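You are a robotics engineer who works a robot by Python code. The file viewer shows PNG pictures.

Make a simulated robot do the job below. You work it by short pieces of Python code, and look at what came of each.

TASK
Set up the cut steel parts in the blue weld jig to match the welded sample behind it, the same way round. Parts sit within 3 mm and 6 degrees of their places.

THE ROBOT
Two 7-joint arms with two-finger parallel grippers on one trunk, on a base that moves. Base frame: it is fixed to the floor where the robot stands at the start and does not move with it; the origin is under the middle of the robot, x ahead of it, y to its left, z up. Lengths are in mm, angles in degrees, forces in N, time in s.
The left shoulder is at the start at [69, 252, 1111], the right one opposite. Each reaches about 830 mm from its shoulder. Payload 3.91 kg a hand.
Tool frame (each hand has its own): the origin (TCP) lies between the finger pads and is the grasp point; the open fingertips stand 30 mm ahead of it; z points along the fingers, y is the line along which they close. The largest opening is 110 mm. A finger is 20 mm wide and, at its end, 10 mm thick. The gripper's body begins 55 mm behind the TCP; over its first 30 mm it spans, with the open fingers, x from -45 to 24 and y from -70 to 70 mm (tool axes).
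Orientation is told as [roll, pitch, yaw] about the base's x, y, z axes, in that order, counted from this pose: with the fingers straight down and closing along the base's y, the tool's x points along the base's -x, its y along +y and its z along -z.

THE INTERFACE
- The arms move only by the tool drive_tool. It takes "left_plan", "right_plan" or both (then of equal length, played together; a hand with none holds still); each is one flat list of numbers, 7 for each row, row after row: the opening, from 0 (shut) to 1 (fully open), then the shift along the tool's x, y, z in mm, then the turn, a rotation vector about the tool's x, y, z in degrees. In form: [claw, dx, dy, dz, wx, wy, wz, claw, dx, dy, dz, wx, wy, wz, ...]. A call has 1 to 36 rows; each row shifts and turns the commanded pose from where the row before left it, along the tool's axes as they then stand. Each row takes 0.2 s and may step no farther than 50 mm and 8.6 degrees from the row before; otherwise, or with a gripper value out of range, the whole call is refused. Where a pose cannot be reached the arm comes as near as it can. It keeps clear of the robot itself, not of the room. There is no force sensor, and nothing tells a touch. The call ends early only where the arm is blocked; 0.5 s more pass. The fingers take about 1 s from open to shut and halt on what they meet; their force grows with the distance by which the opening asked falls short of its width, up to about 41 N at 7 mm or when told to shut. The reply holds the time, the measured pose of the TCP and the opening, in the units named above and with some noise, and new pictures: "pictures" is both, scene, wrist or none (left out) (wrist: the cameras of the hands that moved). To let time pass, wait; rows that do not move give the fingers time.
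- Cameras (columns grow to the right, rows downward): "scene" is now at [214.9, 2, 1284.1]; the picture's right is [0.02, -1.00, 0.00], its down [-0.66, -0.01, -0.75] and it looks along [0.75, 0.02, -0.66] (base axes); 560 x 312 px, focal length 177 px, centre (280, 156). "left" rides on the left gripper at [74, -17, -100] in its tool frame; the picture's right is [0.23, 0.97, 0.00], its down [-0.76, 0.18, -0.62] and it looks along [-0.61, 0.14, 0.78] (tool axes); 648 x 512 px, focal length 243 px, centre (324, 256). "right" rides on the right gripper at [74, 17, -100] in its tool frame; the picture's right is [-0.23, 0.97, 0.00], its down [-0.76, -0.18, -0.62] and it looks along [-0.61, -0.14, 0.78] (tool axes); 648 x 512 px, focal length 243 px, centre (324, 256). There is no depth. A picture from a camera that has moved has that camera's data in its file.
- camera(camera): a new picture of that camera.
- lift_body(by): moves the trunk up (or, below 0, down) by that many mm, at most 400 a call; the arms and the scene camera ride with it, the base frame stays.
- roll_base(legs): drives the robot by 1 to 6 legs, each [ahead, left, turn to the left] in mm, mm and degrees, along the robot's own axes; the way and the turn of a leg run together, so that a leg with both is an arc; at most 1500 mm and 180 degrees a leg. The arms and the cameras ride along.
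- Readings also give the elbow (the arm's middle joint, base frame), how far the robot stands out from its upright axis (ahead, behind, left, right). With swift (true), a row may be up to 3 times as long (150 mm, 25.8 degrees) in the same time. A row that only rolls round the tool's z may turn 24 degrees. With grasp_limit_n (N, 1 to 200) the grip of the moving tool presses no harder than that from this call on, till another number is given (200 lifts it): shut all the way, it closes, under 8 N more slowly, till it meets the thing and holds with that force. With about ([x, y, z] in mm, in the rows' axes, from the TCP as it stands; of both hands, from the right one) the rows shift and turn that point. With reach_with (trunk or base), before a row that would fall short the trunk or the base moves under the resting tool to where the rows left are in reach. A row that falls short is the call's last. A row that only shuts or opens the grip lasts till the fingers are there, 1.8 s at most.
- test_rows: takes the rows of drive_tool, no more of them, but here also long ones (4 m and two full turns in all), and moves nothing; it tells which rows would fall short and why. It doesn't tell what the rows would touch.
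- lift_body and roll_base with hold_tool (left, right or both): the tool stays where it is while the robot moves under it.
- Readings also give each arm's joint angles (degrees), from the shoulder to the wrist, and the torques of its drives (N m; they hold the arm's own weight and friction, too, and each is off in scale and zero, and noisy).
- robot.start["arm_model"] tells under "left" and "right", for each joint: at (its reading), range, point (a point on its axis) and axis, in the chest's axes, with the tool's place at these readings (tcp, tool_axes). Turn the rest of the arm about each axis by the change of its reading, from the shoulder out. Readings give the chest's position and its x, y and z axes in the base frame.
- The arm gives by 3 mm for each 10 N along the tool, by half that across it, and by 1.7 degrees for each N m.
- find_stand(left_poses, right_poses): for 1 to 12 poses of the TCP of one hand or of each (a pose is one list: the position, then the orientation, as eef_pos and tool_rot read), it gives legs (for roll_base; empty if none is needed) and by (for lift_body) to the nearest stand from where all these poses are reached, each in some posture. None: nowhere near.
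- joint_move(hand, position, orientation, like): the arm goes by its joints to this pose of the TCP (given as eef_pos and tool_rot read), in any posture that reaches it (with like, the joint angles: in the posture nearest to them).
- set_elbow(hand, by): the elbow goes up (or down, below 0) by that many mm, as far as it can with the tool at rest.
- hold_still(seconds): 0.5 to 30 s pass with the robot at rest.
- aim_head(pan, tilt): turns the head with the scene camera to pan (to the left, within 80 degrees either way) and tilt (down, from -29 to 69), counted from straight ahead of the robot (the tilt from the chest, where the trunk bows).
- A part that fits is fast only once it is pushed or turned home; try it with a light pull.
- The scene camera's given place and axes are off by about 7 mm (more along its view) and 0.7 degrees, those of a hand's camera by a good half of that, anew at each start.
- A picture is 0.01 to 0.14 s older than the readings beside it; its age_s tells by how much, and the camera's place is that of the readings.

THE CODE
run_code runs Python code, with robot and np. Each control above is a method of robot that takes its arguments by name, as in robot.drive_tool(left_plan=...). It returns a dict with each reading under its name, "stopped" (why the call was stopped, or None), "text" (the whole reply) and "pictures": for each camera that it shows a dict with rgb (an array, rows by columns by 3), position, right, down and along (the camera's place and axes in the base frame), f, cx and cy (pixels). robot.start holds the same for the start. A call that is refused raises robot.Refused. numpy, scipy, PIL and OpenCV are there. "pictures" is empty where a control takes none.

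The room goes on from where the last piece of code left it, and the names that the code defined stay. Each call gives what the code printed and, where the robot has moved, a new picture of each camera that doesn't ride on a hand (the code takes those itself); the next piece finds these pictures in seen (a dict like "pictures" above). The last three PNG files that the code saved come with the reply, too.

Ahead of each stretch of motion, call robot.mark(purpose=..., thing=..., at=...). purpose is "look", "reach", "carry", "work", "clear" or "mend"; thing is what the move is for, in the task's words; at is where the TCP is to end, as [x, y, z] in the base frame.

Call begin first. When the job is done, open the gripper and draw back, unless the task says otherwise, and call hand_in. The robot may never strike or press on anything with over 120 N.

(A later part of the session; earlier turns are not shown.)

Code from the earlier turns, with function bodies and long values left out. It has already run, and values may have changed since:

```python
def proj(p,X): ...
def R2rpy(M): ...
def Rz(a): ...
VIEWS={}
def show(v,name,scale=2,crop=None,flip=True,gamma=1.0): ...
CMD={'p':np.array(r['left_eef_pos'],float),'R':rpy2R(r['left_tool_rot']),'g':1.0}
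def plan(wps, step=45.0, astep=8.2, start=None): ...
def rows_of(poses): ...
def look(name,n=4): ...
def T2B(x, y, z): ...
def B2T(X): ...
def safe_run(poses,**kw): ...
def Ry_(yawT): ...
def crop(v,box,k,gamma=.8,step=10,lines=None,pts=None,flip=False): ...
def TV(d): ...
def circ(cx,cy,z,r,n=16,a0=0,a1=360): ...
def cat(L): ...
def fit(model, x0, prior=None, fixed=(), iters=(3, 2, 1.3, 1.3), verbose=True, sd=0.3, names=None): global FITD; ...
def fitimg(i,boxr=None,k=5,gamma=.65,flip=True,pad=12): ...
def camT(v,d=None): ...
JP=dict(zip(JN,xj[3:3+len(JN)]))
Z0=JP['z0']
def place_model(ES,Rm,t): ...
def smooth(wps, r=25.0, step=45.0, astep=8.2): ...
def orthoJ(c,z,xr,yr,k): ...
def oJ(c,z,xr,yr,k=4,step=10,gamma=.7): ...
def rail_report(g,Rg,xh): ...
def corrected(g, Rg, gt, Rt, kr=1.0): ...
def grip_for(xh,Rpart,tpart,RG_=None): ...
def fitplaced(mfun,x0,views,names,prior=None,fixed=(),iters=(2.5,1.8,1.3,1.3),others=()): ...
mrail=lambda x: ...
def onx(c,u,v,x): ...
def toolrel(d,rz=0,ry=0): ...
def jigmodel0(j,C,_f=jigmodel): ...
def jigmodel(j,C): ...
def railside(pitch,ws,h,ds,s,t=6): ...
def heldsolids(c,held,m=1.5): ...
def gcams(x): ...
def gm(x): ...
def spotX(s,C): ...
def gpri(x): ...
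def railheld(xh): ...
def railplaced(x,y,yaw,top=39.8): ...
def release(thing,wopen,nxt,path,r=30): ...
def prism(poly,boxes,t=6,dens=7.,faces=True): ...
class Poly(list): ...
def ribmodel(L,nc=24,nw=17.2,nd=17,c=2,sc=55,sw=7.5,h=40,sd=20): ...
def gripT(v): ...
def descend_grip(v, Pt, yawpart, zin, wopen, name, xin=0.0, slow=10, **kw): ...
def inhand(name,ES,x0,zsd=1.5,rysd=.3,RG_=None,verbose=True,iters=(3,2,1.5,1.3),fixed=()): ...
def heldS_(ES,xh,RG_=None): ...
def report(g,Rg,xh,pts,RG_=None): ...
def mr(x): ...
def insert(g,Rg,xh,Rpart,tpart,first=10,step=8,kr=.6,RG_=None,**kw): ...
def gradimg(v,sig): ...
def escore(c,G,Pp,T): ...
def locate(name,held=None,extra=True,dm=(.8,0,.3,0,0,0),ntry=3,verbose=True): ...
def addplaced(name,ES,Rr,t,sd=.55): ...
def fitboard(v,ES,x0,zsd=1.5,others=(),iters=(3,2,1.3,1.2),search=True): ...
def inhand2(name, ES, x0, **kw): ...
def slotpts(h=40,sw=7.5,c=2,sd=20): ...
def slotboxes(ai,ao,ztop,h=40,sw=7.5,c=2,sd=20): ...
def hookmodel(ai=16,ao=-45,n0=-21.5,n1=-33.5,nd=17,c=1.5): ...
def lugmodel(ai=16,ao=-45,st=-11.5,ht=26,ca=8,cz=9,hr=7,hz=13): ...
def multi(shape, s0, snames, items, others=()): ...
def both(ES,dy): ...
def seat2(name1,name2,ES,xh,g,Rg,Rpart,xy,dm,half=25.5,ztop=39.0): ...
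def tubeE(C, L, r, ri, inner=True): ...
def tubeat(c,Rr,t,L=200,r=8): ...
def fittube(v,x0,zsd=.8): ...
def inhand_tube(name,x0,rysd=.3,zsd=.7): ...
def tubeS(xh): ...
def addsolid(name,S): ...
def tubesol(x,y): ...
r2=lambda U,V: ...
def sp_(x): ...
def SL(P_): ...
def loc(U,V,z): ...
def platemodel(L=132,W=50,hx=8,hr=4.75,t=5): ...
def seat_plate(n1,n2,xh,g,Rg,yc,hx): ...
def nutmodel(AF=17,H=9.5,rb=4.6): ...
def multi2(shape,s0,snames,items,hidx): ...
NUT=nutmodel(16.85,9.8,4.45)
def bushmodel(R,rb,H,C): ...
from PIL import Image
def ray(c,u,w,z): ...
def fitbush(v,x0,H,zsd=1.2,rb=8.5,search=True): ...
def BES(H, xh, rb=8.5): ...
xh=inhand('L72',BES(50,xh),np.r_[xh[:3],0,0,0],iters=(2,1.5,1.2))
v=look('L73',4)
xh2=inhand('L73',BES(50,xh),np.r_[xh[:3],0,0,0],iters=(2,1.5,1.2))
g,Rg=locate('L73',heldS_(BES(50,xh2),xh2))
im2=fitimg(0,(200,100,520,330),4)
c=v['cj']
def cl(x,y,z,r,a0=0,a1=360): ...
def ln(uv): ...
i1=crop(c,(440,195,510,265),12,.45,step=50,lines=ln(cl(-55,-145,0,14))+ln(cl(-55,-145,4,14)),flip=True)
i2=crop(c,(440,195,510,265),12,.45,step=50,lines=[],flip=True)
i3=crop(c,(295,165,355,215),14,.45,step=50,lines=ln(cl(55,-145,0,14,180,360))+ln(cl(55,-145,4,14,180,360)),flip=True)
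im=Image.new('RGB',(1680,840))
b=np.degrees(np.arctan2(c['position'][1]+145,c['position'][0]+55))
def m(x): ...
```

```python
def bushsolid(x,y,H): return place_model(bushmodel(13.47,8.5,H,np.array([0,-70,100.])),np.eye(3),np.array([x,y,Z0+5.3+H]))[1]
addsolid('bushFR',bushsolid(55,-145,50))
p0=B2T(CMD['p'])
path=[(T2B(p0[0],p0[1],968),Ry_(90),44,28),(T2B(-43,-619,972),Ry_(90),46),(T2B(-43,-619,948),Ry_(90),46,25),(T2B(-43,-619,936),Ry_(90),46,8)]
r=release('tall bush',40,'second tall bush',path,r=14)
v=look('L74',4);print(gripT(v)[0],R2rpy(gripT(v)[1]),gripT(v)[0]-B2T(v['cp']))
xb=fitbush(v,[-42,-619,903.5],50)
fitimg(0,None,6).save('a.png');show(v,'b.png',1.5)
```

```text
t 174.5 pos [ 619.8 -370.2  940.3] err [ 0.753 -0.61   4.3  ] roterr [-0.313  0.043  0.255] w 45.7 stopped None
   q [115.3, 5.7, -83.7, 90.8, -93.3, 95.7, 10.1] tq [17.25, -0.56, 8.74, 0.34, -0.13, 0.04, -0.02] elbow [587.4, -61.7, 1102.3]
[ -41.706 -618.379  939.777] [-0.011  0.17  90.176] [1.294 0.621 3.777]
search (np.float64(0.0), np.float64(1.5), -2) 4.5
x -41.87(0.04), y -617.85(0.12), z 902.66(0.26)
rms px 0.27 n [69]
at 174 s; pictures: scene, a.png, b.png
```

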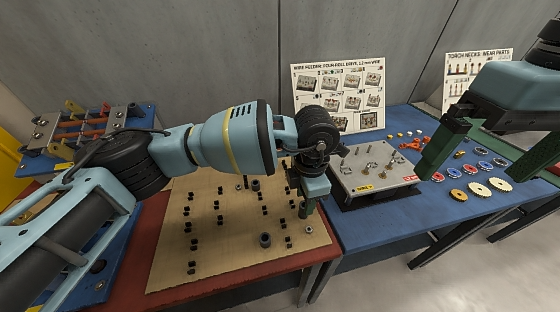

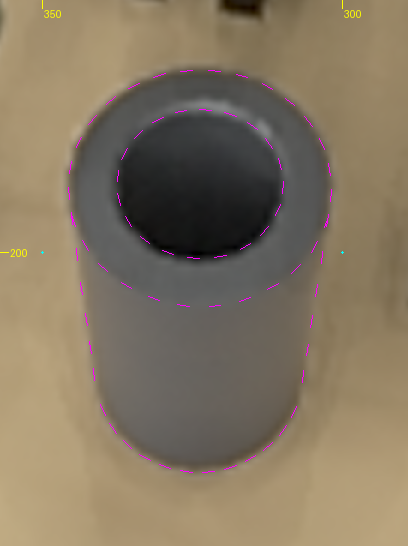

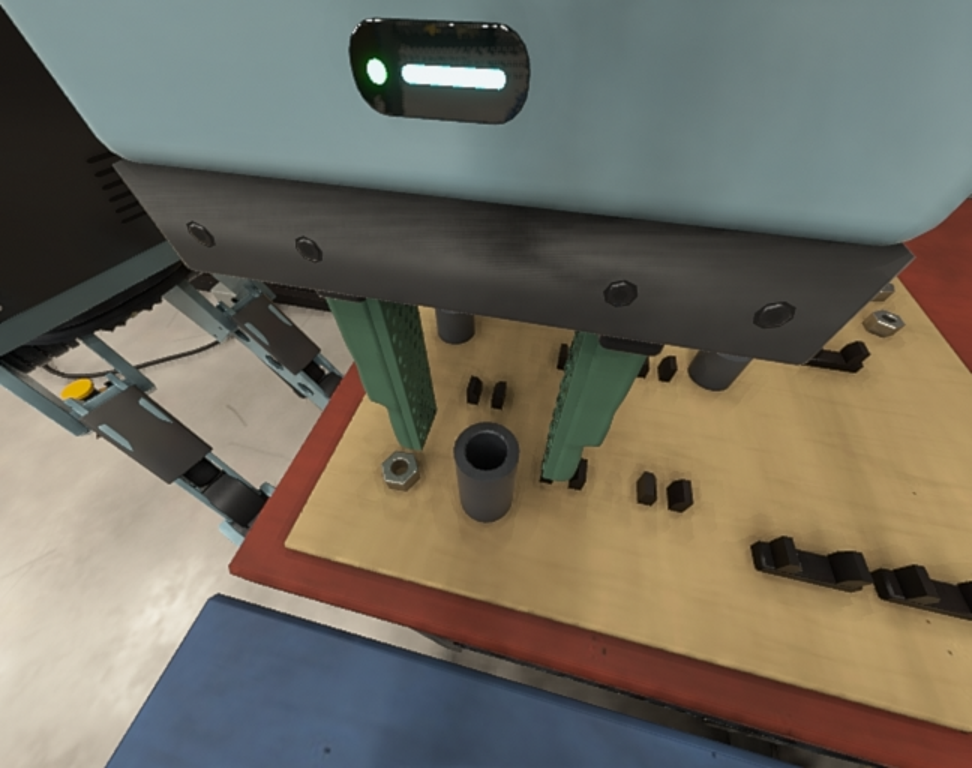

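```python
print('N4');xn4=fitboard(v,NUT,[-87.5,-618,863,30])
robot.mark(purpose='reach',thing='second tall bush',at=list(map(float,T2B(-43,-618.5,904))))
v=descend_grip(v,xb,90,4.5,46,'L75');print(v['w'])
x0=np.array([0,.35,4,0,0,0.])
xh=inhand('L75',BES(50,x0),x0);xh=inhand('L75',BES(50,xh),np.r_[xh[:3],0,0,0],iters=(1.5,1.2))
fitimg(0,None,6).save('a.png')
```

```text
N4
search (np.float64(0.0), np.float64(0.0), 2) 4.37
x -87.13(0.24), y -618.06(0.28), z 865.76(0.70), yaw 34.83(0.75), tilt 0.04(0.12)
rms px 0.25 n [57]
part in grip [-0.64  0.17 37.12] move [  0.19   0.54 -32.62] dyaw -0.18
t 176.0 pos [ 618.6 -369.7  907.5] err [-0.532 -0.68   4.12 ] roterr [-0.259 -0.25  -0.168] w 26.0 stopped None
   q [112.6, 6.0, -86.1, 91.1, -96.2, 93.1, 9.7] tq [17.46, -1.22, 9.16, -0.33, -0.21, 0.13, -0.09] elbow [586.9, -60.0, 1081.0]
26.0
x 0.56(0.14), y 0.36(0.05), z 4.02(0.21), rx 0.03(0.11), ry -0.53(0.11), rz -0.00(0.20)
rms px 0.3 n [61]
x 0.57(0.14), y 0.36(0.05), z 4.02(0.21), rx 0.04(0.11), ry -0.53(0.11), rz -0.00(0.20)
rms px 0.3 n [61]
at 176 s; pictures: scene, a.png
```

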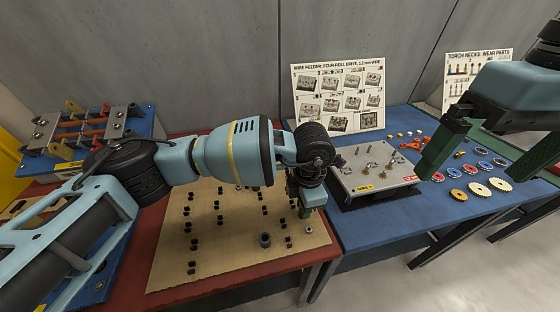

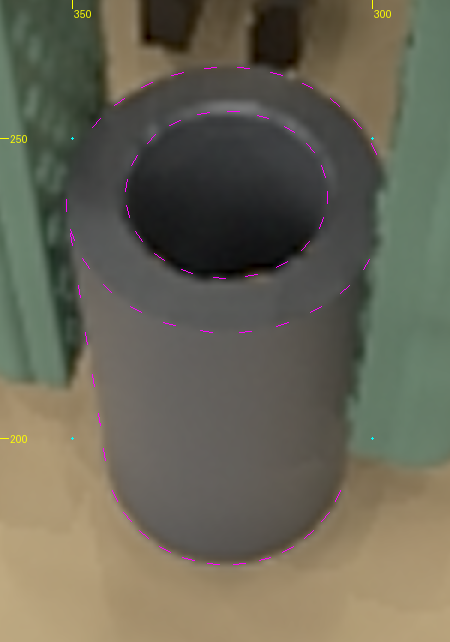

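```python
p0=B2T(CMD['p'])
robot.mark(purpose='carry',thing='second tall bush',at=list(map(float,T2B(-57,-146,922))))
ps=smooth([(T2B(p0[0],p0[1]+4,955),Ry_(90),None,30),(T2B(-57,-147.5,984),Ry_(90),None),(T2B(-57,-147.5,964),Ry_(90),None,8)],r=18)
safe_run(ps)
v=look('L76',4)
xh2=inhand('L76',BES(50,xh),np.r_[xh[:3],0,0,0],iters=(2,1.5,1.2));im1=fitimg(0,None,5)
JP['hc']=3.0
g,Rg=locate('L76',heldS_(BES(50,xh),xh),dm=(0,.4,0,-.25,.2,0));im2=fitimg(0,(100,60,560,330),3)
report(g,Rg,xh2,[(0,0,0),(0,0,-50)])
im2.save('b.png')
```

```text
t 179.3 pos [519.9  93.2 964.9] err [0.901 1.815 0.9  ] roterr [-0.259 -0.251 -0.344] w 26.0 stopped None
   q [107.4, 94.8, -70.7, 135.6, -83.5, 94.6, -33.6] tq [5.15, 1.67, 7.43, -1.53, -0.06, 0.03, 0.04] elbow [286.4, 293.8, 1126.0]
x 1.00(0.15), y 0.28(0.06), z 3.52(0.22), rx -0.19(0.11), ry -0.57(0.12), rz 0.00(0.20)
rms px 0.26 n [55]
scores [4.65, 4.65, 4.65]
L76 d [ 1.04  0.43 -0.09 -0.29  0.09 -0.08] sd [0.33 0.4  0.28 0.12 0.08 0.06] edges 112 rms 0.6 spots 2 rms px 0.13
   grip [ -55.02 -145.73  965.41] rpy [-0.06  0.47 89.77] | cmd [ -57.  -147.5  964. ] [ 0.  0. 90.] | read [ -55.8 -145.9  964.9]
  part point (0, 0, 0) [ -55.3  -146.75   96.3 ]
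  part point (0, 0, -50) [ -55.4  -146.66   46.3 ]
at 179 s; pictures: scene, b.png
```

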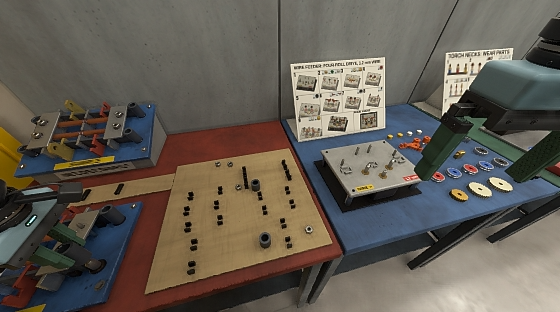

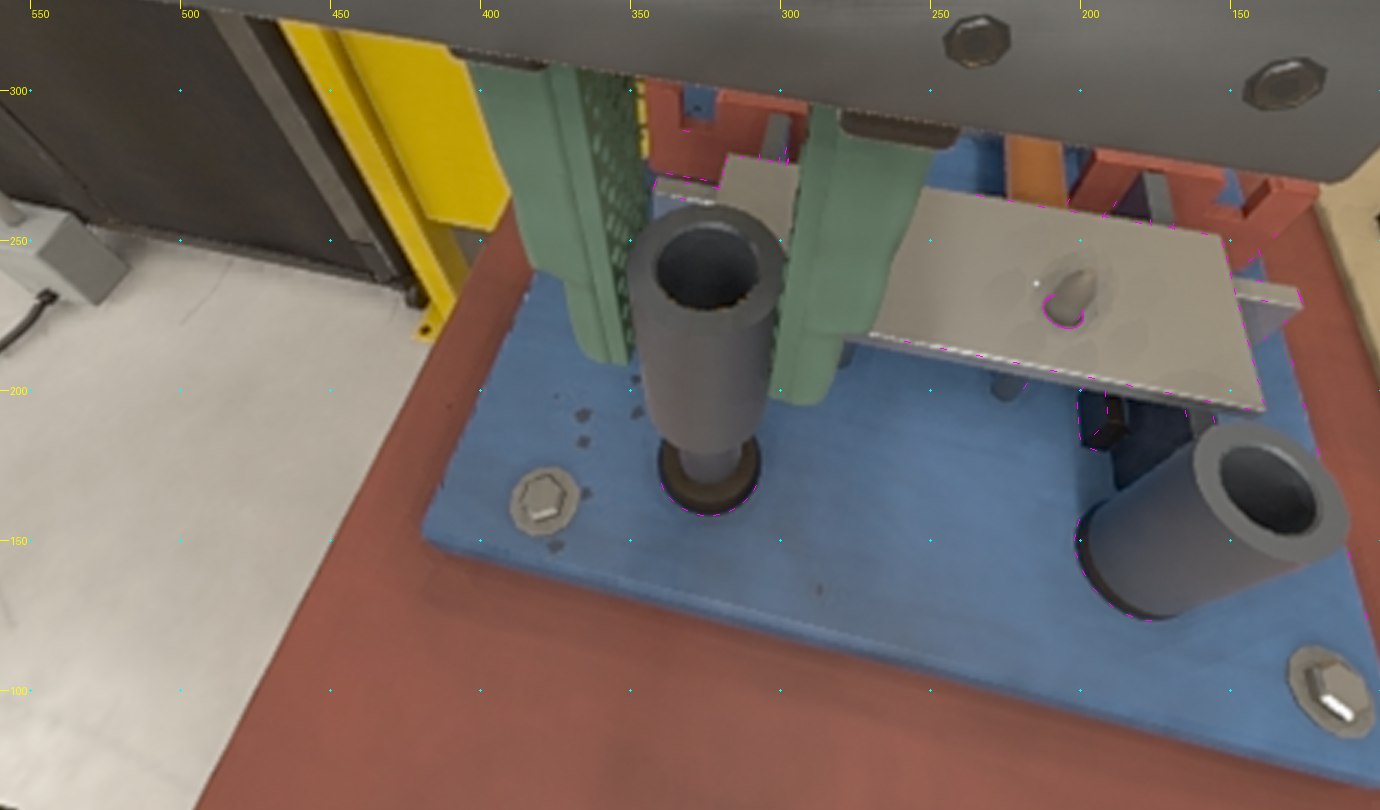

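```python
c=v['cj']
def fitbushJ(c,x0,H,rb=8.5,extraS=()):
    def m(x):
        E,S=place_model(bushmodel(13.47,rb,H,c['position']-x[:3]),np.eye(3),x[:3]);return [(c,E,S+list(extraS))]
    x=fit(m,np.array(x0,float),None,names=['x','y','z'],iters=(2.5,1.5,1.2));print('   top above plate',round(x[2]-Z0,2));return x
fitbushJ(c,[55,-145,Z0+55],50)
xh=(xh+xh2)/2
t=g+Rg@xh[:3];print(t-[0,0,Z0])
p=CMD['p'].copy();Rr=Rz(.15)@CMD['R']
dz=Z0+54.4-t[2]
ps=plan([(p+TV([0,.2,-8]),Rr,None,8),(p+TV([-.1,1.8,-15]),Rr,None,4),(p+TV([-.1,1.8,dz]),Rr,None,7)])
safe_run(ps)
v=look('L77',4)
xh2=inhand('L77',BES(50,xh),np.r_[xh[:3],0,0,0],iters=(2,1.5,1.2))
g,Rg=locate('L77',heldS_(BES(50,xh),xh),dm=(0,.4,0,-.25,.2,0));im2=fitimg(0,(100,100,460,330),4)
report(g,Rg,xh2,[(0,0,0),(0,0,-50)])
im2.save('b.png')
```

```text
x 55.68(0.15), y -145.20(0.11), z 920.55(0.24)
rms px 0.33 n [72]
   top above plate 54.94
[ -55.337 -146.54    96.044]
t 181.4 pos [518.9  92.8 925.2] err [ 0.329 -0.337  2.844] roterr [-0.061 -0.215 -0.094] w 25.9 stopped None
   q [103.0, 95.3, -74.3, 136.2, -89.3, 88.6, -33.3] tq [4.01, 2.33, 6.72, 0.34, 0.31, -0.5, -0.01] elbow [283.8, 294.4, 1119.7]
x 0.90(0.15), y 0.27(0.06), z 3.40(0.23), rx -0.04(0.11), ry -0.52(0.11), rz 0.00(0.20)
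rms px 0.34 n [56]
scores [4.47, 4.47, 4.46]
L77 d [ 0.48 -0.21  1.22 -0.31  0.02 -0.05] sd [0.31 0.37 0.29 0.14 0.09 0.07] edges 65 rms 0.65 spots 0 rms px None
   grip [ -54.66 -144.79  924.37] rpy [-0.23  0.39 90.3 ] | cmd [ -57.1  -145.7   922.36] [ 0.    0.   90.15] | read [ -56.8 -146.1  925.2]
  part point (0, 0, 0) [ -54.91 -145.71   55.38]
  part point (0, 0, -50) [ -54.75 -145.6     5.38]
at 181 s; pictures: scene, b.png
```

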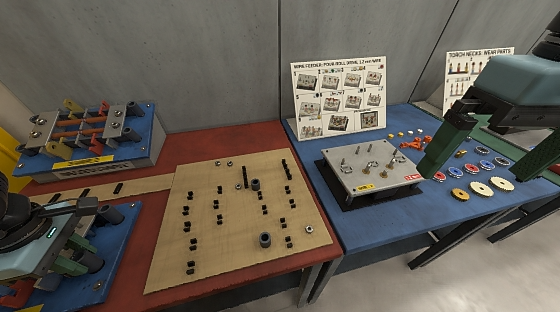

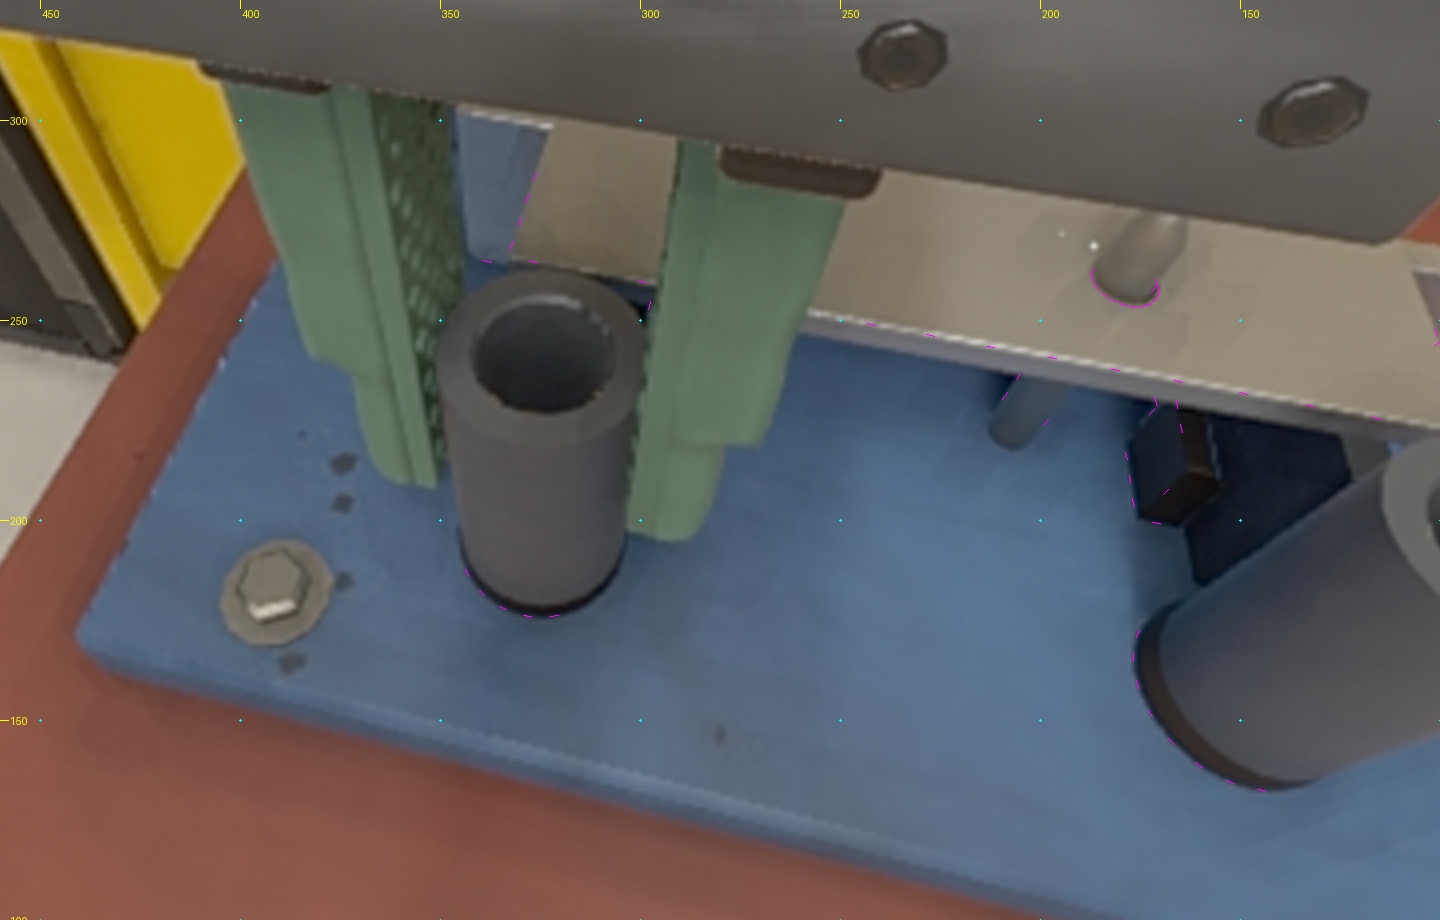

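```python
addsolid('bushNR',bushsolid(-55,-145,50))
ims=[]
for k in VIEWS:
    vv=VIEWS[k]
    if not k.startswith('L') or 'cp' not in vv: continue
    cc=camT(vv);P=np.array([[55,-515,860.],[81,-506,870]]);uv=proj(cc,P)
    if (uv>15).all() and (uv[:,0]<630).all() and (uv[:,1]<270).all() and ((P-cc['position'])@cc['along']>50).all(): print(k,np.round(cc['position']),np.round(uv[0]))
```

```text
L4 [ -43. -524. 1079.] [180.  39.]
L5 [ -42. -519. 1033.] [143.  24.]
L11 [  38. -567. 1045.] [286. 146.]
L12 [  37. -567. 1006.] [275. 163.]
L24 [   9. -628. 1041.] [243. 215.]
L25 [   8. -630. 1003.] [227. 243.]
L36 [  57. -576. 1042.] [309. 166.]
L37 [  61. -580. 1027.] [311. 180.]
L38 [  59. -582. 1002.] [307. 199.]
at 181 s; pictures: none, as the robot has not moved
```

```python
oJ(camT(VIEWS['L36']),865,(-10,130),(-560,-440),6,10).save('a.png')
oJ(camT(VIEWS['L24']),865,(-130,10),(-640,-460),5,10).save('b.png')
```

```text
at 181 s; pictures: a.png, b.png
```

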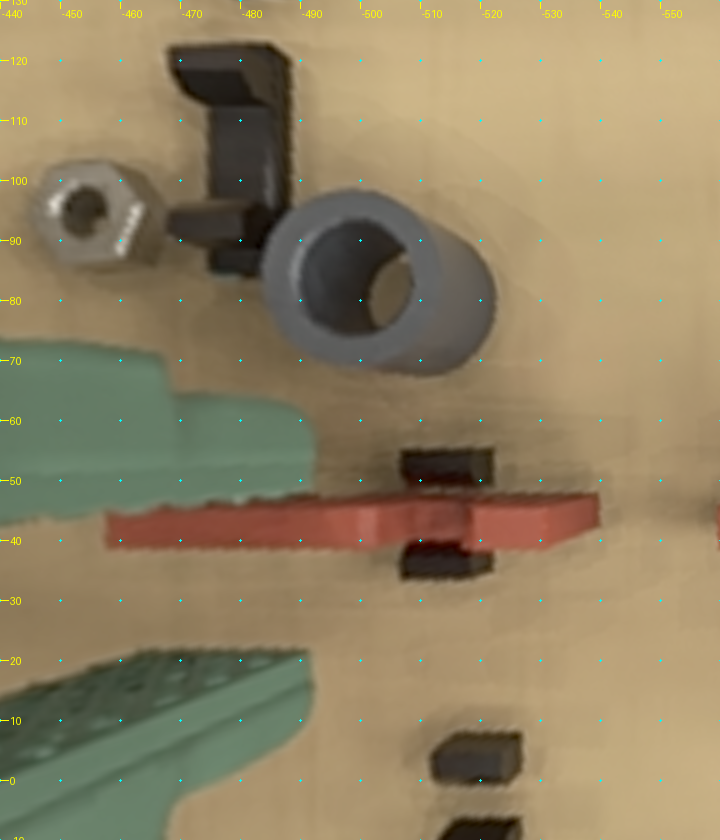

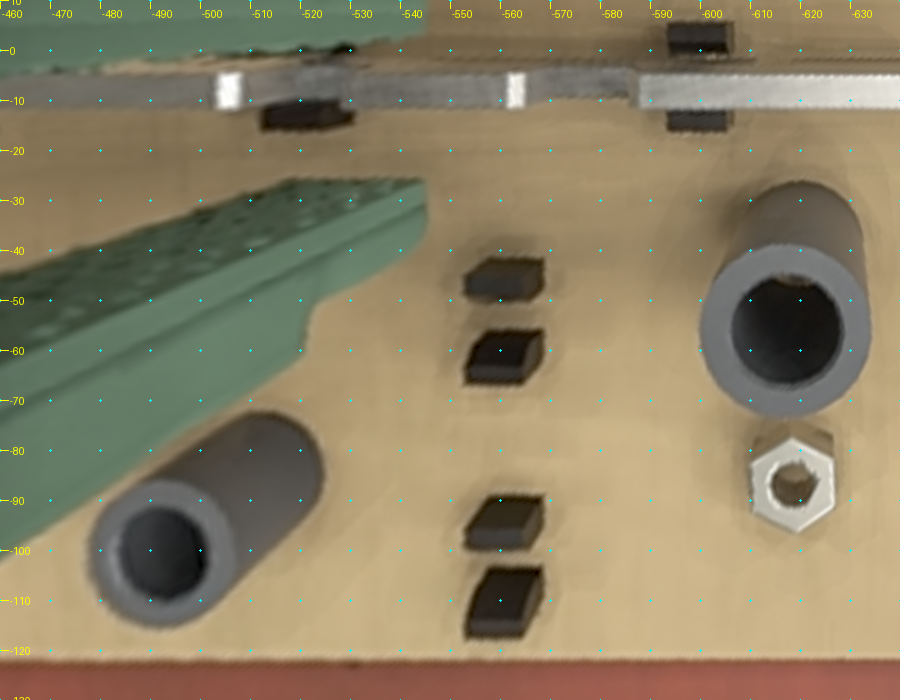

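```python
p0=B2T(CMD['p'])
path=[(T2B(p0[0],p0[1],968),Ry_(90),44,28),(T2B(-91.5,-506.5,958),Ry_(90),46),(T2B(-91.5,-506.5,928),Ry_(90),46,25),(T2B(-91.5,-506.5,914),Ry_(90),46,8)]
r=release('second tall bush',40,'short bush',path,r=14)
v=look('L78',4);print(gripT(v)[0],R2rpy(gripT(v)[1]),gripT(v)[0]-B2T(v['cp']))
xb=fitbush(v,[-90.7,-505.6,881.5],28,rb=8.6)
fitimg(0,None,6).save('a.png');show(v,'b.png',1.5)
```

```text
t 185.0 pos [ 552.  -267.8  915.1] err [1.221 0.066 1.1  ] roterr [-0.197 -0.037 -0.045] w 46.2 stopped None
   q [112.5, 23.7, -84.8, 119.8, -93.9, 94.8, 21.0] tq [14.94, -0.4, 8.49, -0.04, -0.09, 0.08, -0.09] elbow [576.5, 41.3, 1082.6]
[ -90.066 -505.18   916.691] [-0.006  0.238 90.07 ] [1.434 1.32  2.691]
search (np.float64(0.5), np.float64(1.0), 0) 4.12
x -90.25(0.04), y -504.76(0.13), z 882.06(0.27)
rms px 0.27 n [70]
at 185 s; pictures: scene, a.png, b.png
```

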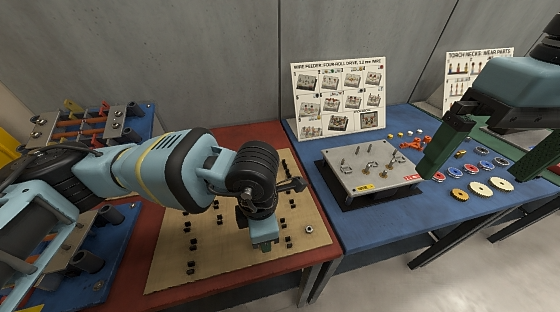

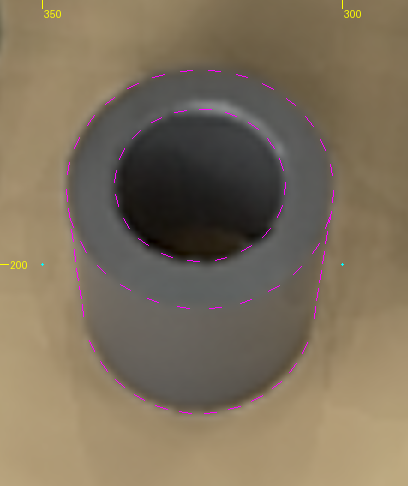

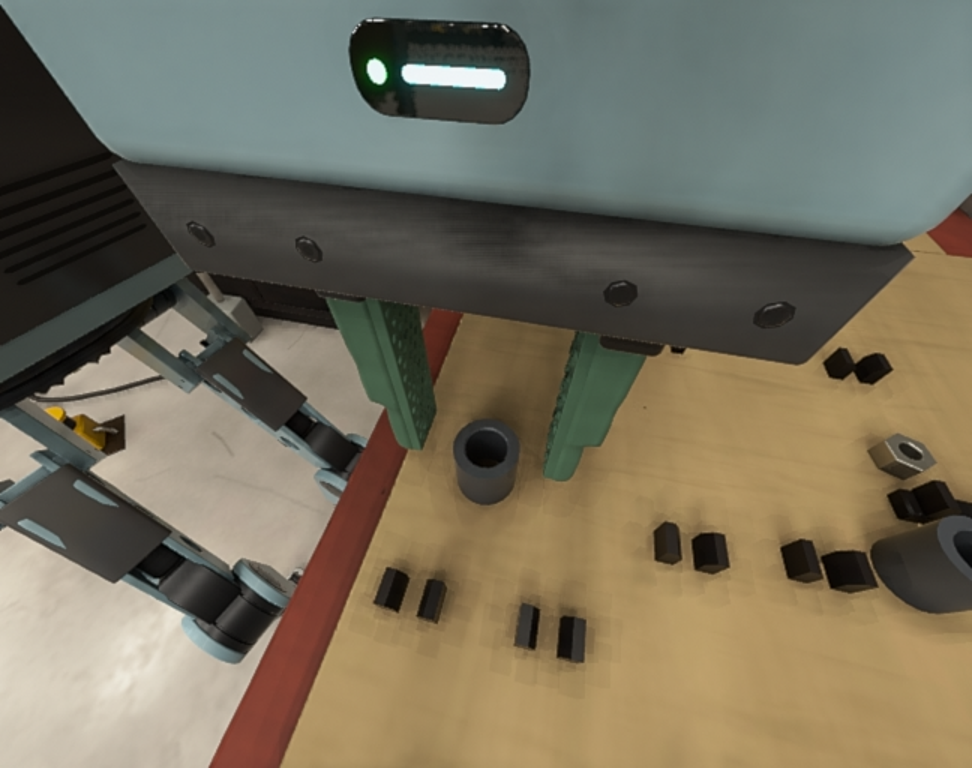

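```python
robot.mark(purpose='reach',thing='short bush',at=list(map(float,T2B(-91.5,-506,890))))
v=descend_grip(v,xb,90,10,46,'L79');print(v['w'])
x0=np.array([0,.35,10,0,0,0.])
xh=inhand('L79',BES(28,x0,8.6),x0);xh=inhand('L79',BES(28,xh,8.6),np.r_[xh[:3],0,0,0],iters=(1.5,1.2))
fitimg(0,None,6).save('a.png')
p0=B2T(CMD['p'])
wp=[(T2B(p0[0],p0[1]+4,925),Ry_(90),None,30),(T2B(-78,-250,996),Ry_(90),None),(T2B(-57.5,147,996),Ry_(90),None),(T2B(-57.5,147,968),Ry_(90),None,20),(T2B(-57.5,147,951),Ry_(90),None,7)]
ps=smooth(wp,r=20);print(len(ps));print(robot.test_rows(left_plan=rows_of(ps))['text'])
```

```text
part in grip [-0.56  0.18 34.63] move [  0.17   0.46 -24.63] dyaw -0.07
t 186.4 pos [ 551.4 -267.9  892.5] err [ 0.54  -0.514  3.133] roterr [-0.197 -0.036  0.026] w 25.9 stopped None
   q [110.2, 23.8, -86.8, 119.4, -97.1, 93.3, 20.6] tq [15.33, -0.54, 8.57, 0.18, -0.07, 0.21, -0.02] elbow [575.8, 40.3, 1065.0]
25.9
x -0.70(0.15), y 0.37(0.06), z 10.64(0.25), rx 0.12(0.19), ry -0.53(0.17), rz 0.00(0.20)
rms px 0.36 n [58]
x -0.79(0.15), y 0.43(0.06), z 10.78(0.25), rx 0.22(0.19), ry -0.47(0.17), rz -0.00(0.20)
rms px 0.35 n [58]
20
every row is in reach
at 186 s; pictures: scene, a.png
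```

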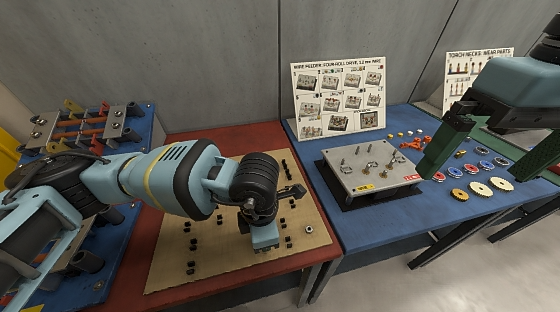

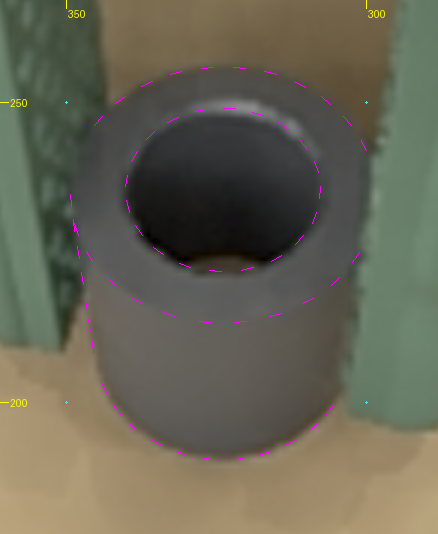

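```python
robot.mark(purpose='carry',thing='short bush',at=list(map(float,T2B(-57,144,909))))
safe_run(ps)
v=look('L80',4)
xh2=inhand('L80',BES(28,xh,8.6),np.r_[xh[:3],0,0,0],iters=(2,1.5,1.2));im1=fitimg(0,None,5)
g,Rg=locate('L80',heldS_(BES(28,xh),xh),dm=(.5,.2,.2,-.2,.1,0));im2=fitimg(0,(60,0,560,330),3)
report(g,Rg,xh2,[(0,0,0),(0,0,-28)])
im2.save('b.png')
```

```text
t 190.8 pos [466.1 381.7 950.3] err [ 1.486  0.879 -0.7  ] roterr [-0.044 -0.313 -0.144] w 25.9 stopped None
   q [114.2, 114.4, -82.9, 96.5, -87.6, 92.3, -92.4] tq [-0.78, 1.72, 9.22, -0.47, -0.09, 0.08, 0.08] elbow [171.3, 286.4, 1125.5]
x -0.64(0.14), y 0.37(0.06), z 10.72(0.23), rx -0.02(0.19), ry -0.31(0.17), rz 0.00(0.20)
rms px 0.32 n [57]
scores [5.68, 5.68, 5.67]
L80 d [ 0.27  0.16  0.81 -0.26 -0.11 -0.  ] sd [0.15 0.22 0.1  0.08 0.05 0.03] edges 157 rms 0.79 spots 0 rms px None
   grip [-54.61 147.84 950.89] rpy [-0.34  0.35 89.98] | cmd [-57.5 147.  951. ] [ 0.  0. 90.] | read [-55.9 147.6 950.3]
  part point (0, 0, 0) [-54.91 148.42  74.56]
  part point (0, 0, -28) [-54.76 148.4   46.56]
at 191 s; pictures: scene, b.png
```

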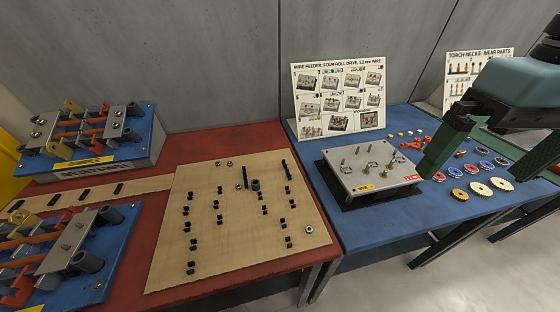

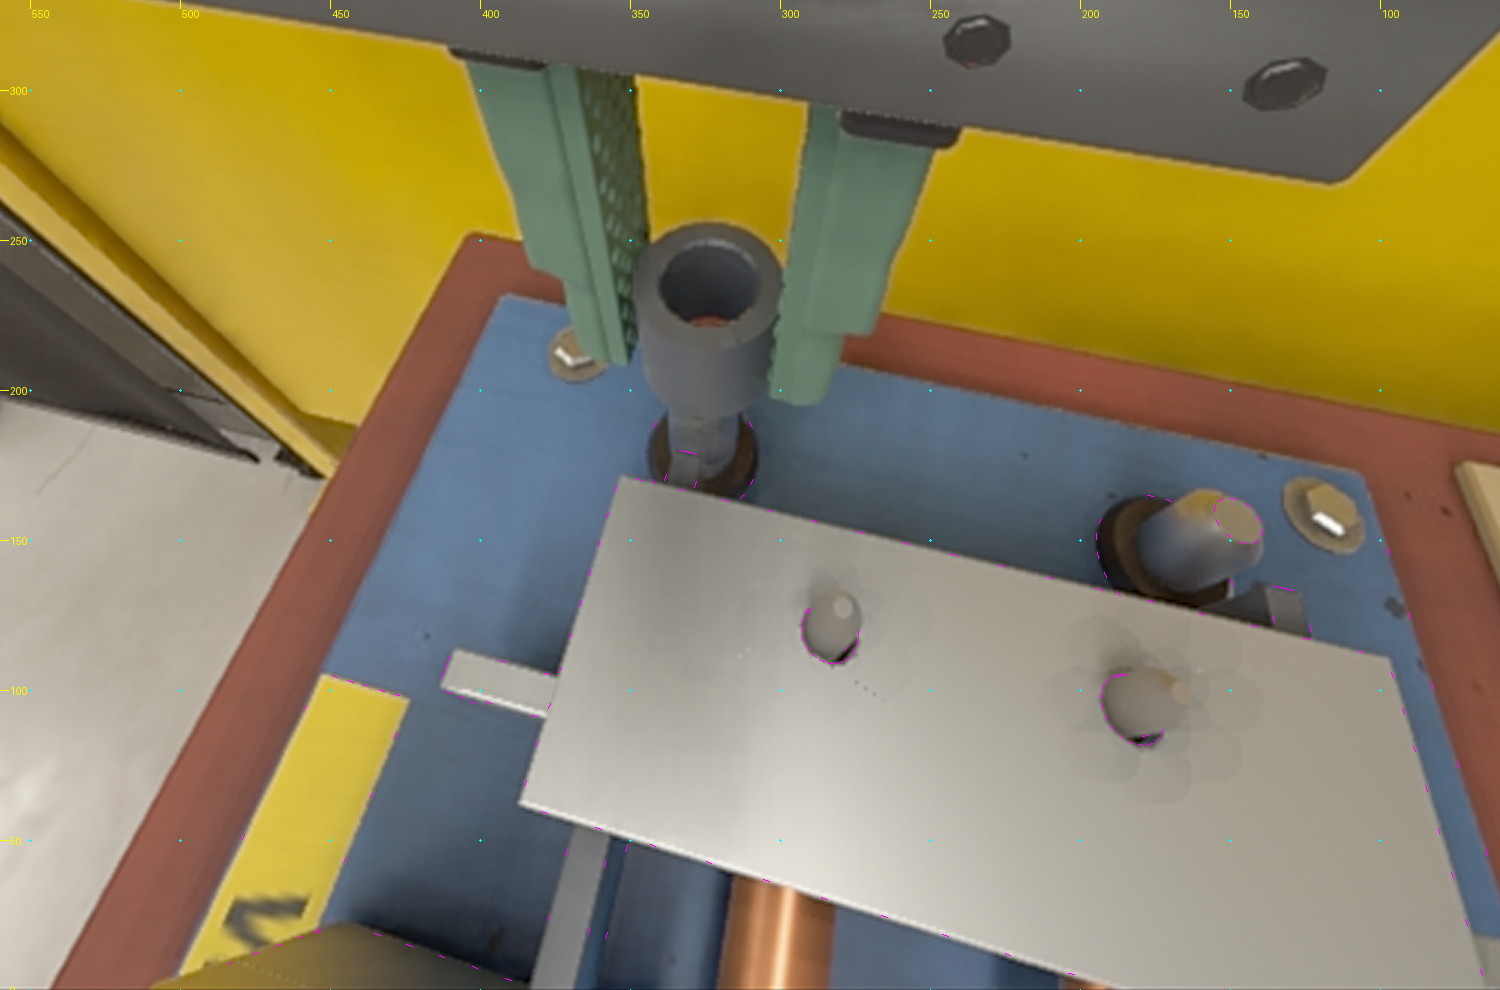

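```python
xh=(xh+xh2)/2
insert(g,Rg,xh,Rz(0),[-55.2,146.1,Z0+28+32.5],first=4,step=6,kr=.4)
v=look('L81',4)
xh2=inhand('L81',BES(28,xh,8.6),np.r_[xh[:3],0,0,0],iters=(2,1.5,1.2))
g,Rg=locate('L81',heldS_(BES(28,xh),xh),dm=(.5,.2,.2,-.2,.1,0));im2=fitimg(0,(200,80,460,300),5)
report(g,Rg,xh2,[(0,0,0),(0,0,-28)])
im2.save('b.png')
```

```text
move [ -0.22  -2.39 -14.03] turn [-0.02  0.18  0.01]
t 191.7 pos [466.2 379.5 935.9] err [ 1.367  1.07  -1.071] roterr [ 0.006 -0.485 -0.053] w 25.9 stopped None
   q [113.6, 114.4, -84.8, 97.1, -87.6, 89.8, -91.9] tq [-0.44, 1.93, 9.05, -0.35, -0.05, 0.11, -0.08] elbow [171.3, 286.4, 1125.5]
x -0.47(0.14), y 0.39(0.06), z 10.45(0.24), rx 0.19(0.19), ry -0.39(0.17), rz 0.00(0.20)
rms px 0.35 n [58]
scores [5.48, 5.48, 5.47]
L81 d [-0.69 -0.31  0.77 -0.28  0.02 -0.08] sd [0.13 0.2  0.09 0.08 0.05 0.03] edges 152 rms 0.82 spots 0 rms px None
   grip [-54.28 145.44 937.37] rpy [-0.38  0.32 90.01] | cmd [-57.72 144.61 936.97] [ 0.18  0.02 90.01] | read [-56.2 145.4 935.9]
  part point (0, 0, 0) [-54.6  145.85  61.31]
  part point (0, 0, -28) [-54.32 145.88  33.31]
at 192 s; pictures: scene, b.png
```

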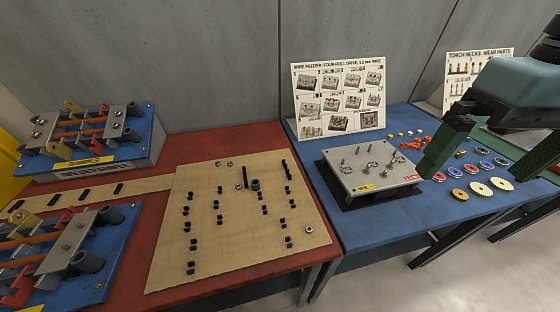

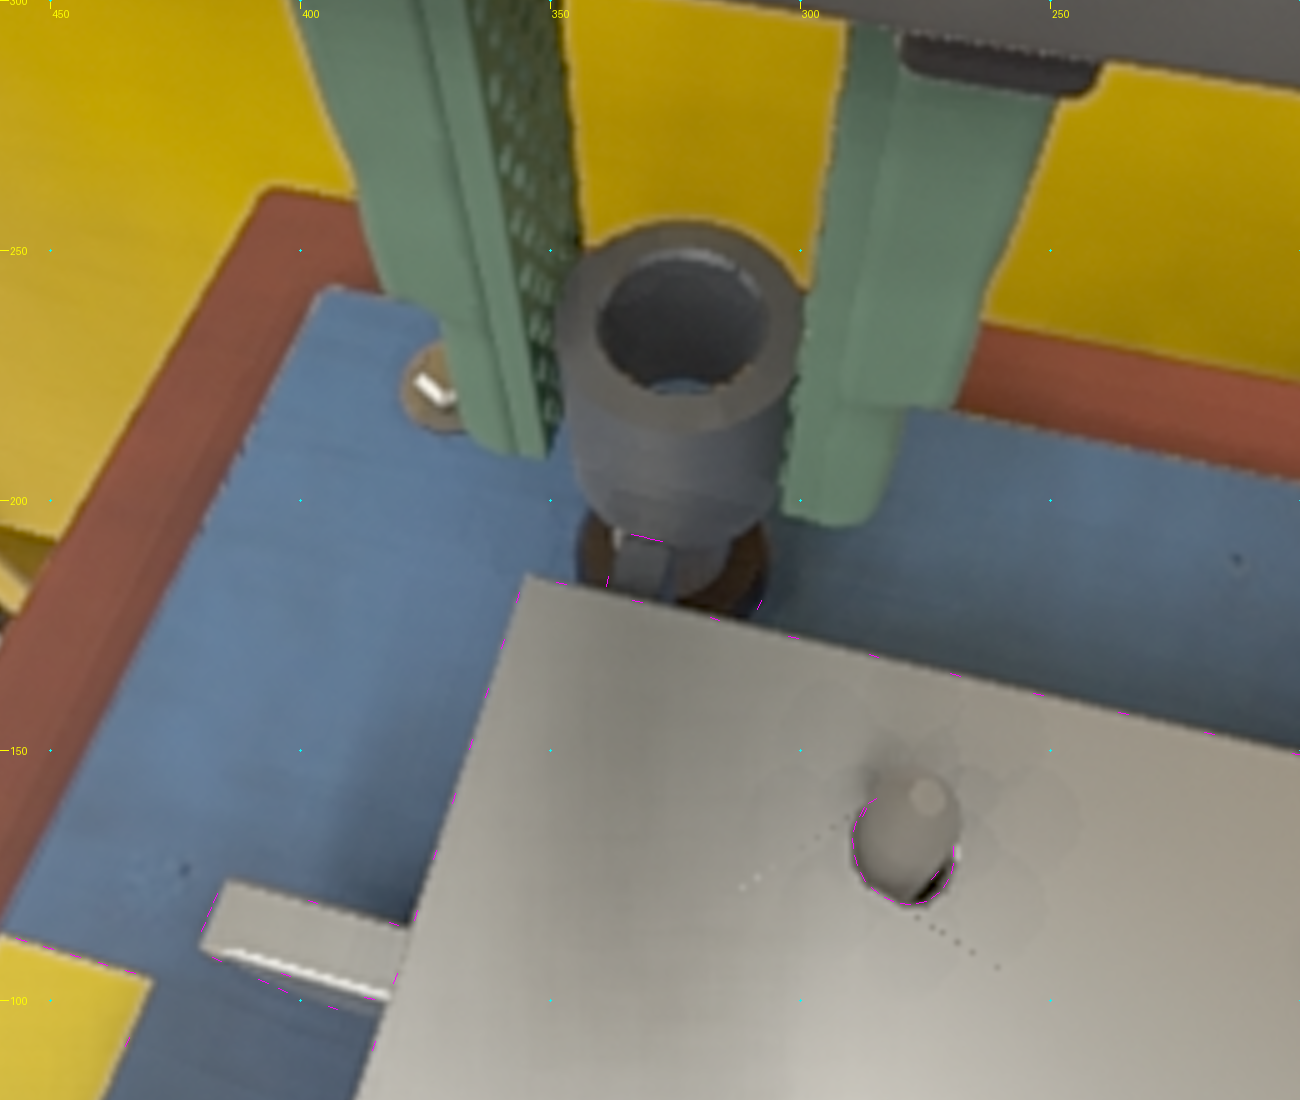

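```python
insert(g,Rg,xh,Rz(0),[-55.1,145.2,Z0+32.4],first=4,step=8,kr=.3)
v=look('L82',4)
xh2=inhand('L82',BES(28,xh,8.6),np.r_[xh[:3],0,0,0],iters=(2,1.5,1.2))
g,Rg=locate('L82',heldS_(BES(28,xh),xh),dm=(.5,.2,.2,-.2,.1,0));im2=fitimg(0,(120,80,460,300),4)
report(g,Rg,xh2,[(0,0,0),(0,0,-28)])
im2.save('b.png')
```

```text
move [ -0.46  -0.89 -28.61] turn [-0.02  0.15 -0.  ]
t 193.1 pos [466.  377.8 907.5] err [ 1.456  0.332 -0.862] roterr [-0.199 -0.366  0.052] w 25.9 stopped None
   q [112.2, 114.3, -88.9, 97.3, -87.7, 84.7, -91.7] tq [-0.71, 1.41, 8.97, -0.11, 0.58, 0.29, -0.09] elbow [172.8, 282.8, 1125.9]
x -0.49(0.22), y 0.37(0.08), z 10.34(0.35), rx 0.04(0.28), ry -0.16(0.26), rz -0.00(0.20)
rms px 0.38 n [46]
scores [5.18, 5.18, 5.18]
L82 d [-1.09 -0.45  0.5  -0.32 -0.03 -0.06] sd [0.11 0.15 0.07 0.08 0.05 0.02] edges 130 rms 0.84 spots 0 rms px None
   grip [-55.2  144.52 909.01] rpy [-0.04  0.47 90.03] | cmd [-58.18 143.72 908.36] [ 0.32  0.04 90.  ] | read [-56.7 143.8 907.5]
  part point (0, 0, 0) [-55.55 144.93  33.07]
  part point (0, 0, -28) [-55.51 144.78   5.07]
at 193 s; pictures: scene, b.png
```

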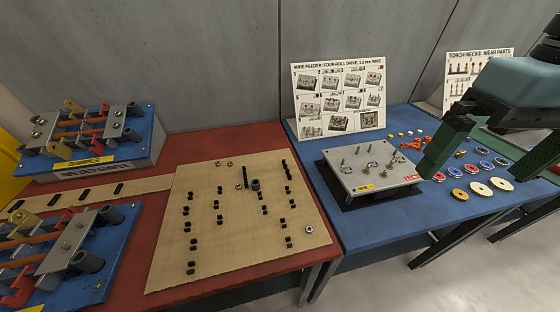

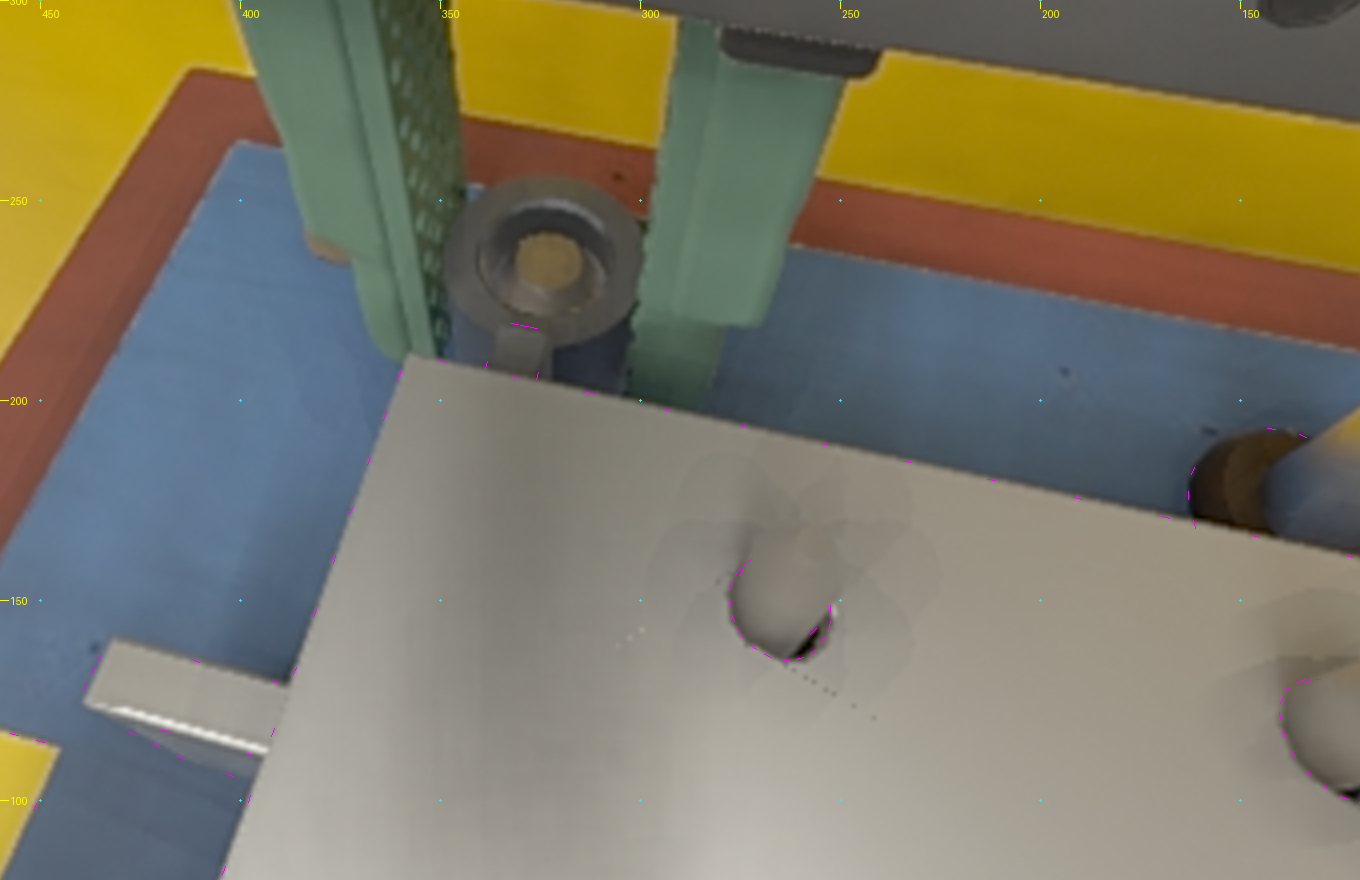

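```python
addsolid('bushNL',bushsolid(-55,145,28))
p0=B2T(CMD['p'])
path=[(T2B(p0[0],p0[1],940),Ry_(90),42,22),(T2B(p0[0],p0[1],988),Ry_(90),42,40),(T2B(30,-230,985),Ry_(70),42),(T2B(80,-506.5,950),Ry_(52),42),(T2B(80,-506.5,928),Ry_(52),42,25),(T2B(80,-506.5,914),Ry_(52),42,8)]
r=release('short bush',40,'second short bush',path,r=20)
v=look('L83',4);print(gripT(v)[0],R2rpy(gripT(v)[1]),gripT(v)[0]-B2T(v['cp']))
xb=fitbush(v,[81.2,-506.6,881.5],28,rb=8.6)
show(v,'b.png',1.5);oJ(camT(v),865,(30,130),(-560,-450),6,10).save('a.png')
```

```text
t 198.0 pos [ 720.3 -237.5  915. ] err [ 0.917 -1.019  1.   ] roterr [-0.185 -0.355 -0.045] w 41.9 stopped None
   q [112.3, 23.3, -82.6, 87.4, -96.3, 94.2, -49.1] tq [19.0, 0.37, 8.48, 0.19, -0.08, 0.08, 0.1] elbow [576.6, 39.0, 1082.9]
[  81.56  -506.154  916.23 ] [-0.473 -0.052 52.121] [1.56  0.346 2.23 ]
search (np.float64(1.5), np.float64(0.0), -1) 3.78
x 82.55(0.07), y -506.94(0.12), z 881.41(0.28)
rms px 0.32 n [71]
at 198 s; pictures: scene, b.png, a.png
```

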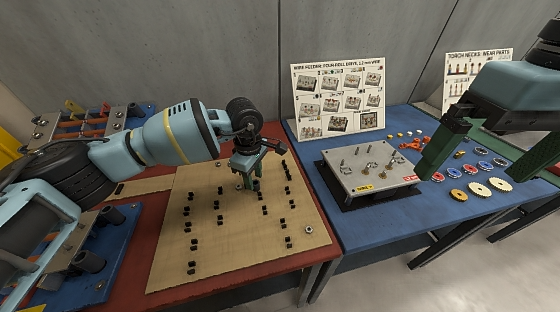

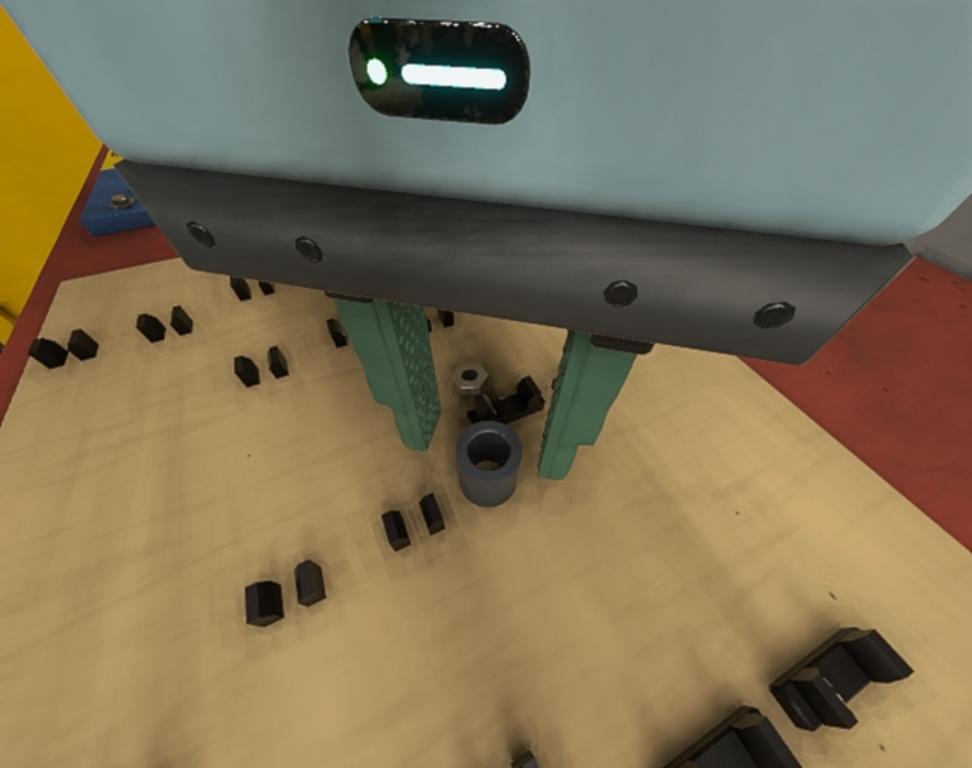

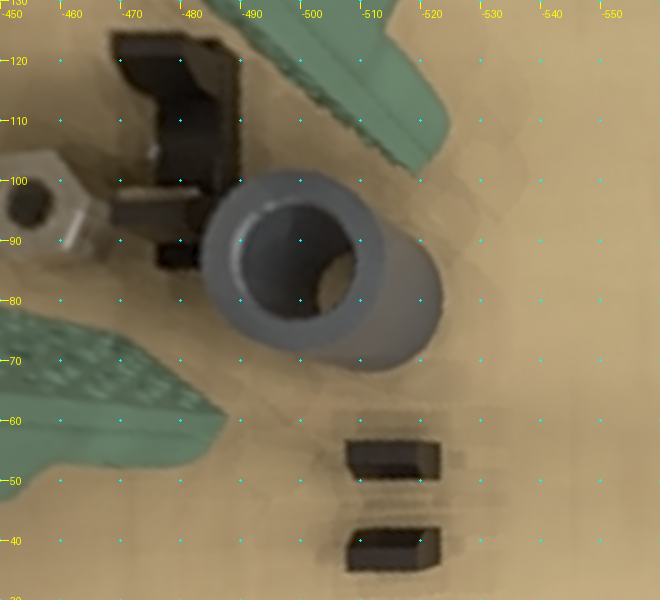

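```python
robot.mark(purpose='reach',thing='second short bush',at=list(map(float,T2B(81,-507,889))))
v=descend_grip(v,xb,52,10.5,42,'L84');print(v['w'])
x0=np.array([0,.35,10.5,0,0,0.])
xh=inhand('L84',BES(28,x0,8.6),x0);xh=inhand('L84',BES(28,xh,8.6),np.r_[xh[:3],0,0,0],iters=(1.5,1.2))
fitimg(0,None,6).save('a.png')
p0=B2T(CMD['p'])
yy=145.8+xh[0]
wp=[(T2B(p0[0],p0[1]+2,925),CMD['R'],None,30),(T2B(70,-250,996),Ry_(75),None),(T2B(52,yy,996),Ry_(90),None),(T2B(52,yy,968),Ry_(90),None,20),(T2B(52,yy,951),Ry_(90),None,7)]
ps=smooth(wp,r=20);print(len(ps));print(robot.test_rows(left_plan=rows_of(ps))['text'])
```

```text
part in grip [ 0.04 -0.98 34.83] move [  1.2   -0.95 -24.32] dyaw -0.12
t 199.5 pos [ 721.6 -237.3  892.6] err [ 0.868 -0.102  2.916] roterr [-0.321 -0.396 -0.323] w 24.1 stopped None
   q [110.3, 23.1, -83.7, 86.5, -98.0, 92.2, -50.2] tq [19.25, -0.72, 8.47, -0.23, -0.04, 0.15, 0.02] elbow [578.0, 37.7, 1076.6]
24.1
x 1.61(0.15), y 0.16(0.06), z 10.73(0.26), rx -0.34(0.20), ry -0.50(0.16), rz 0.00(0.20)
rms px 0.36 n [50]
x 1.41(0.15), y 0.26(0.07), z 11.21(0.28), rx -0.26(0.20), ry -0.45(0.16), rz 0.00(0.20)
rms px 0.36 n [50]
20
every row is in reach
at 200 s; pictures: scene, a.png
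```

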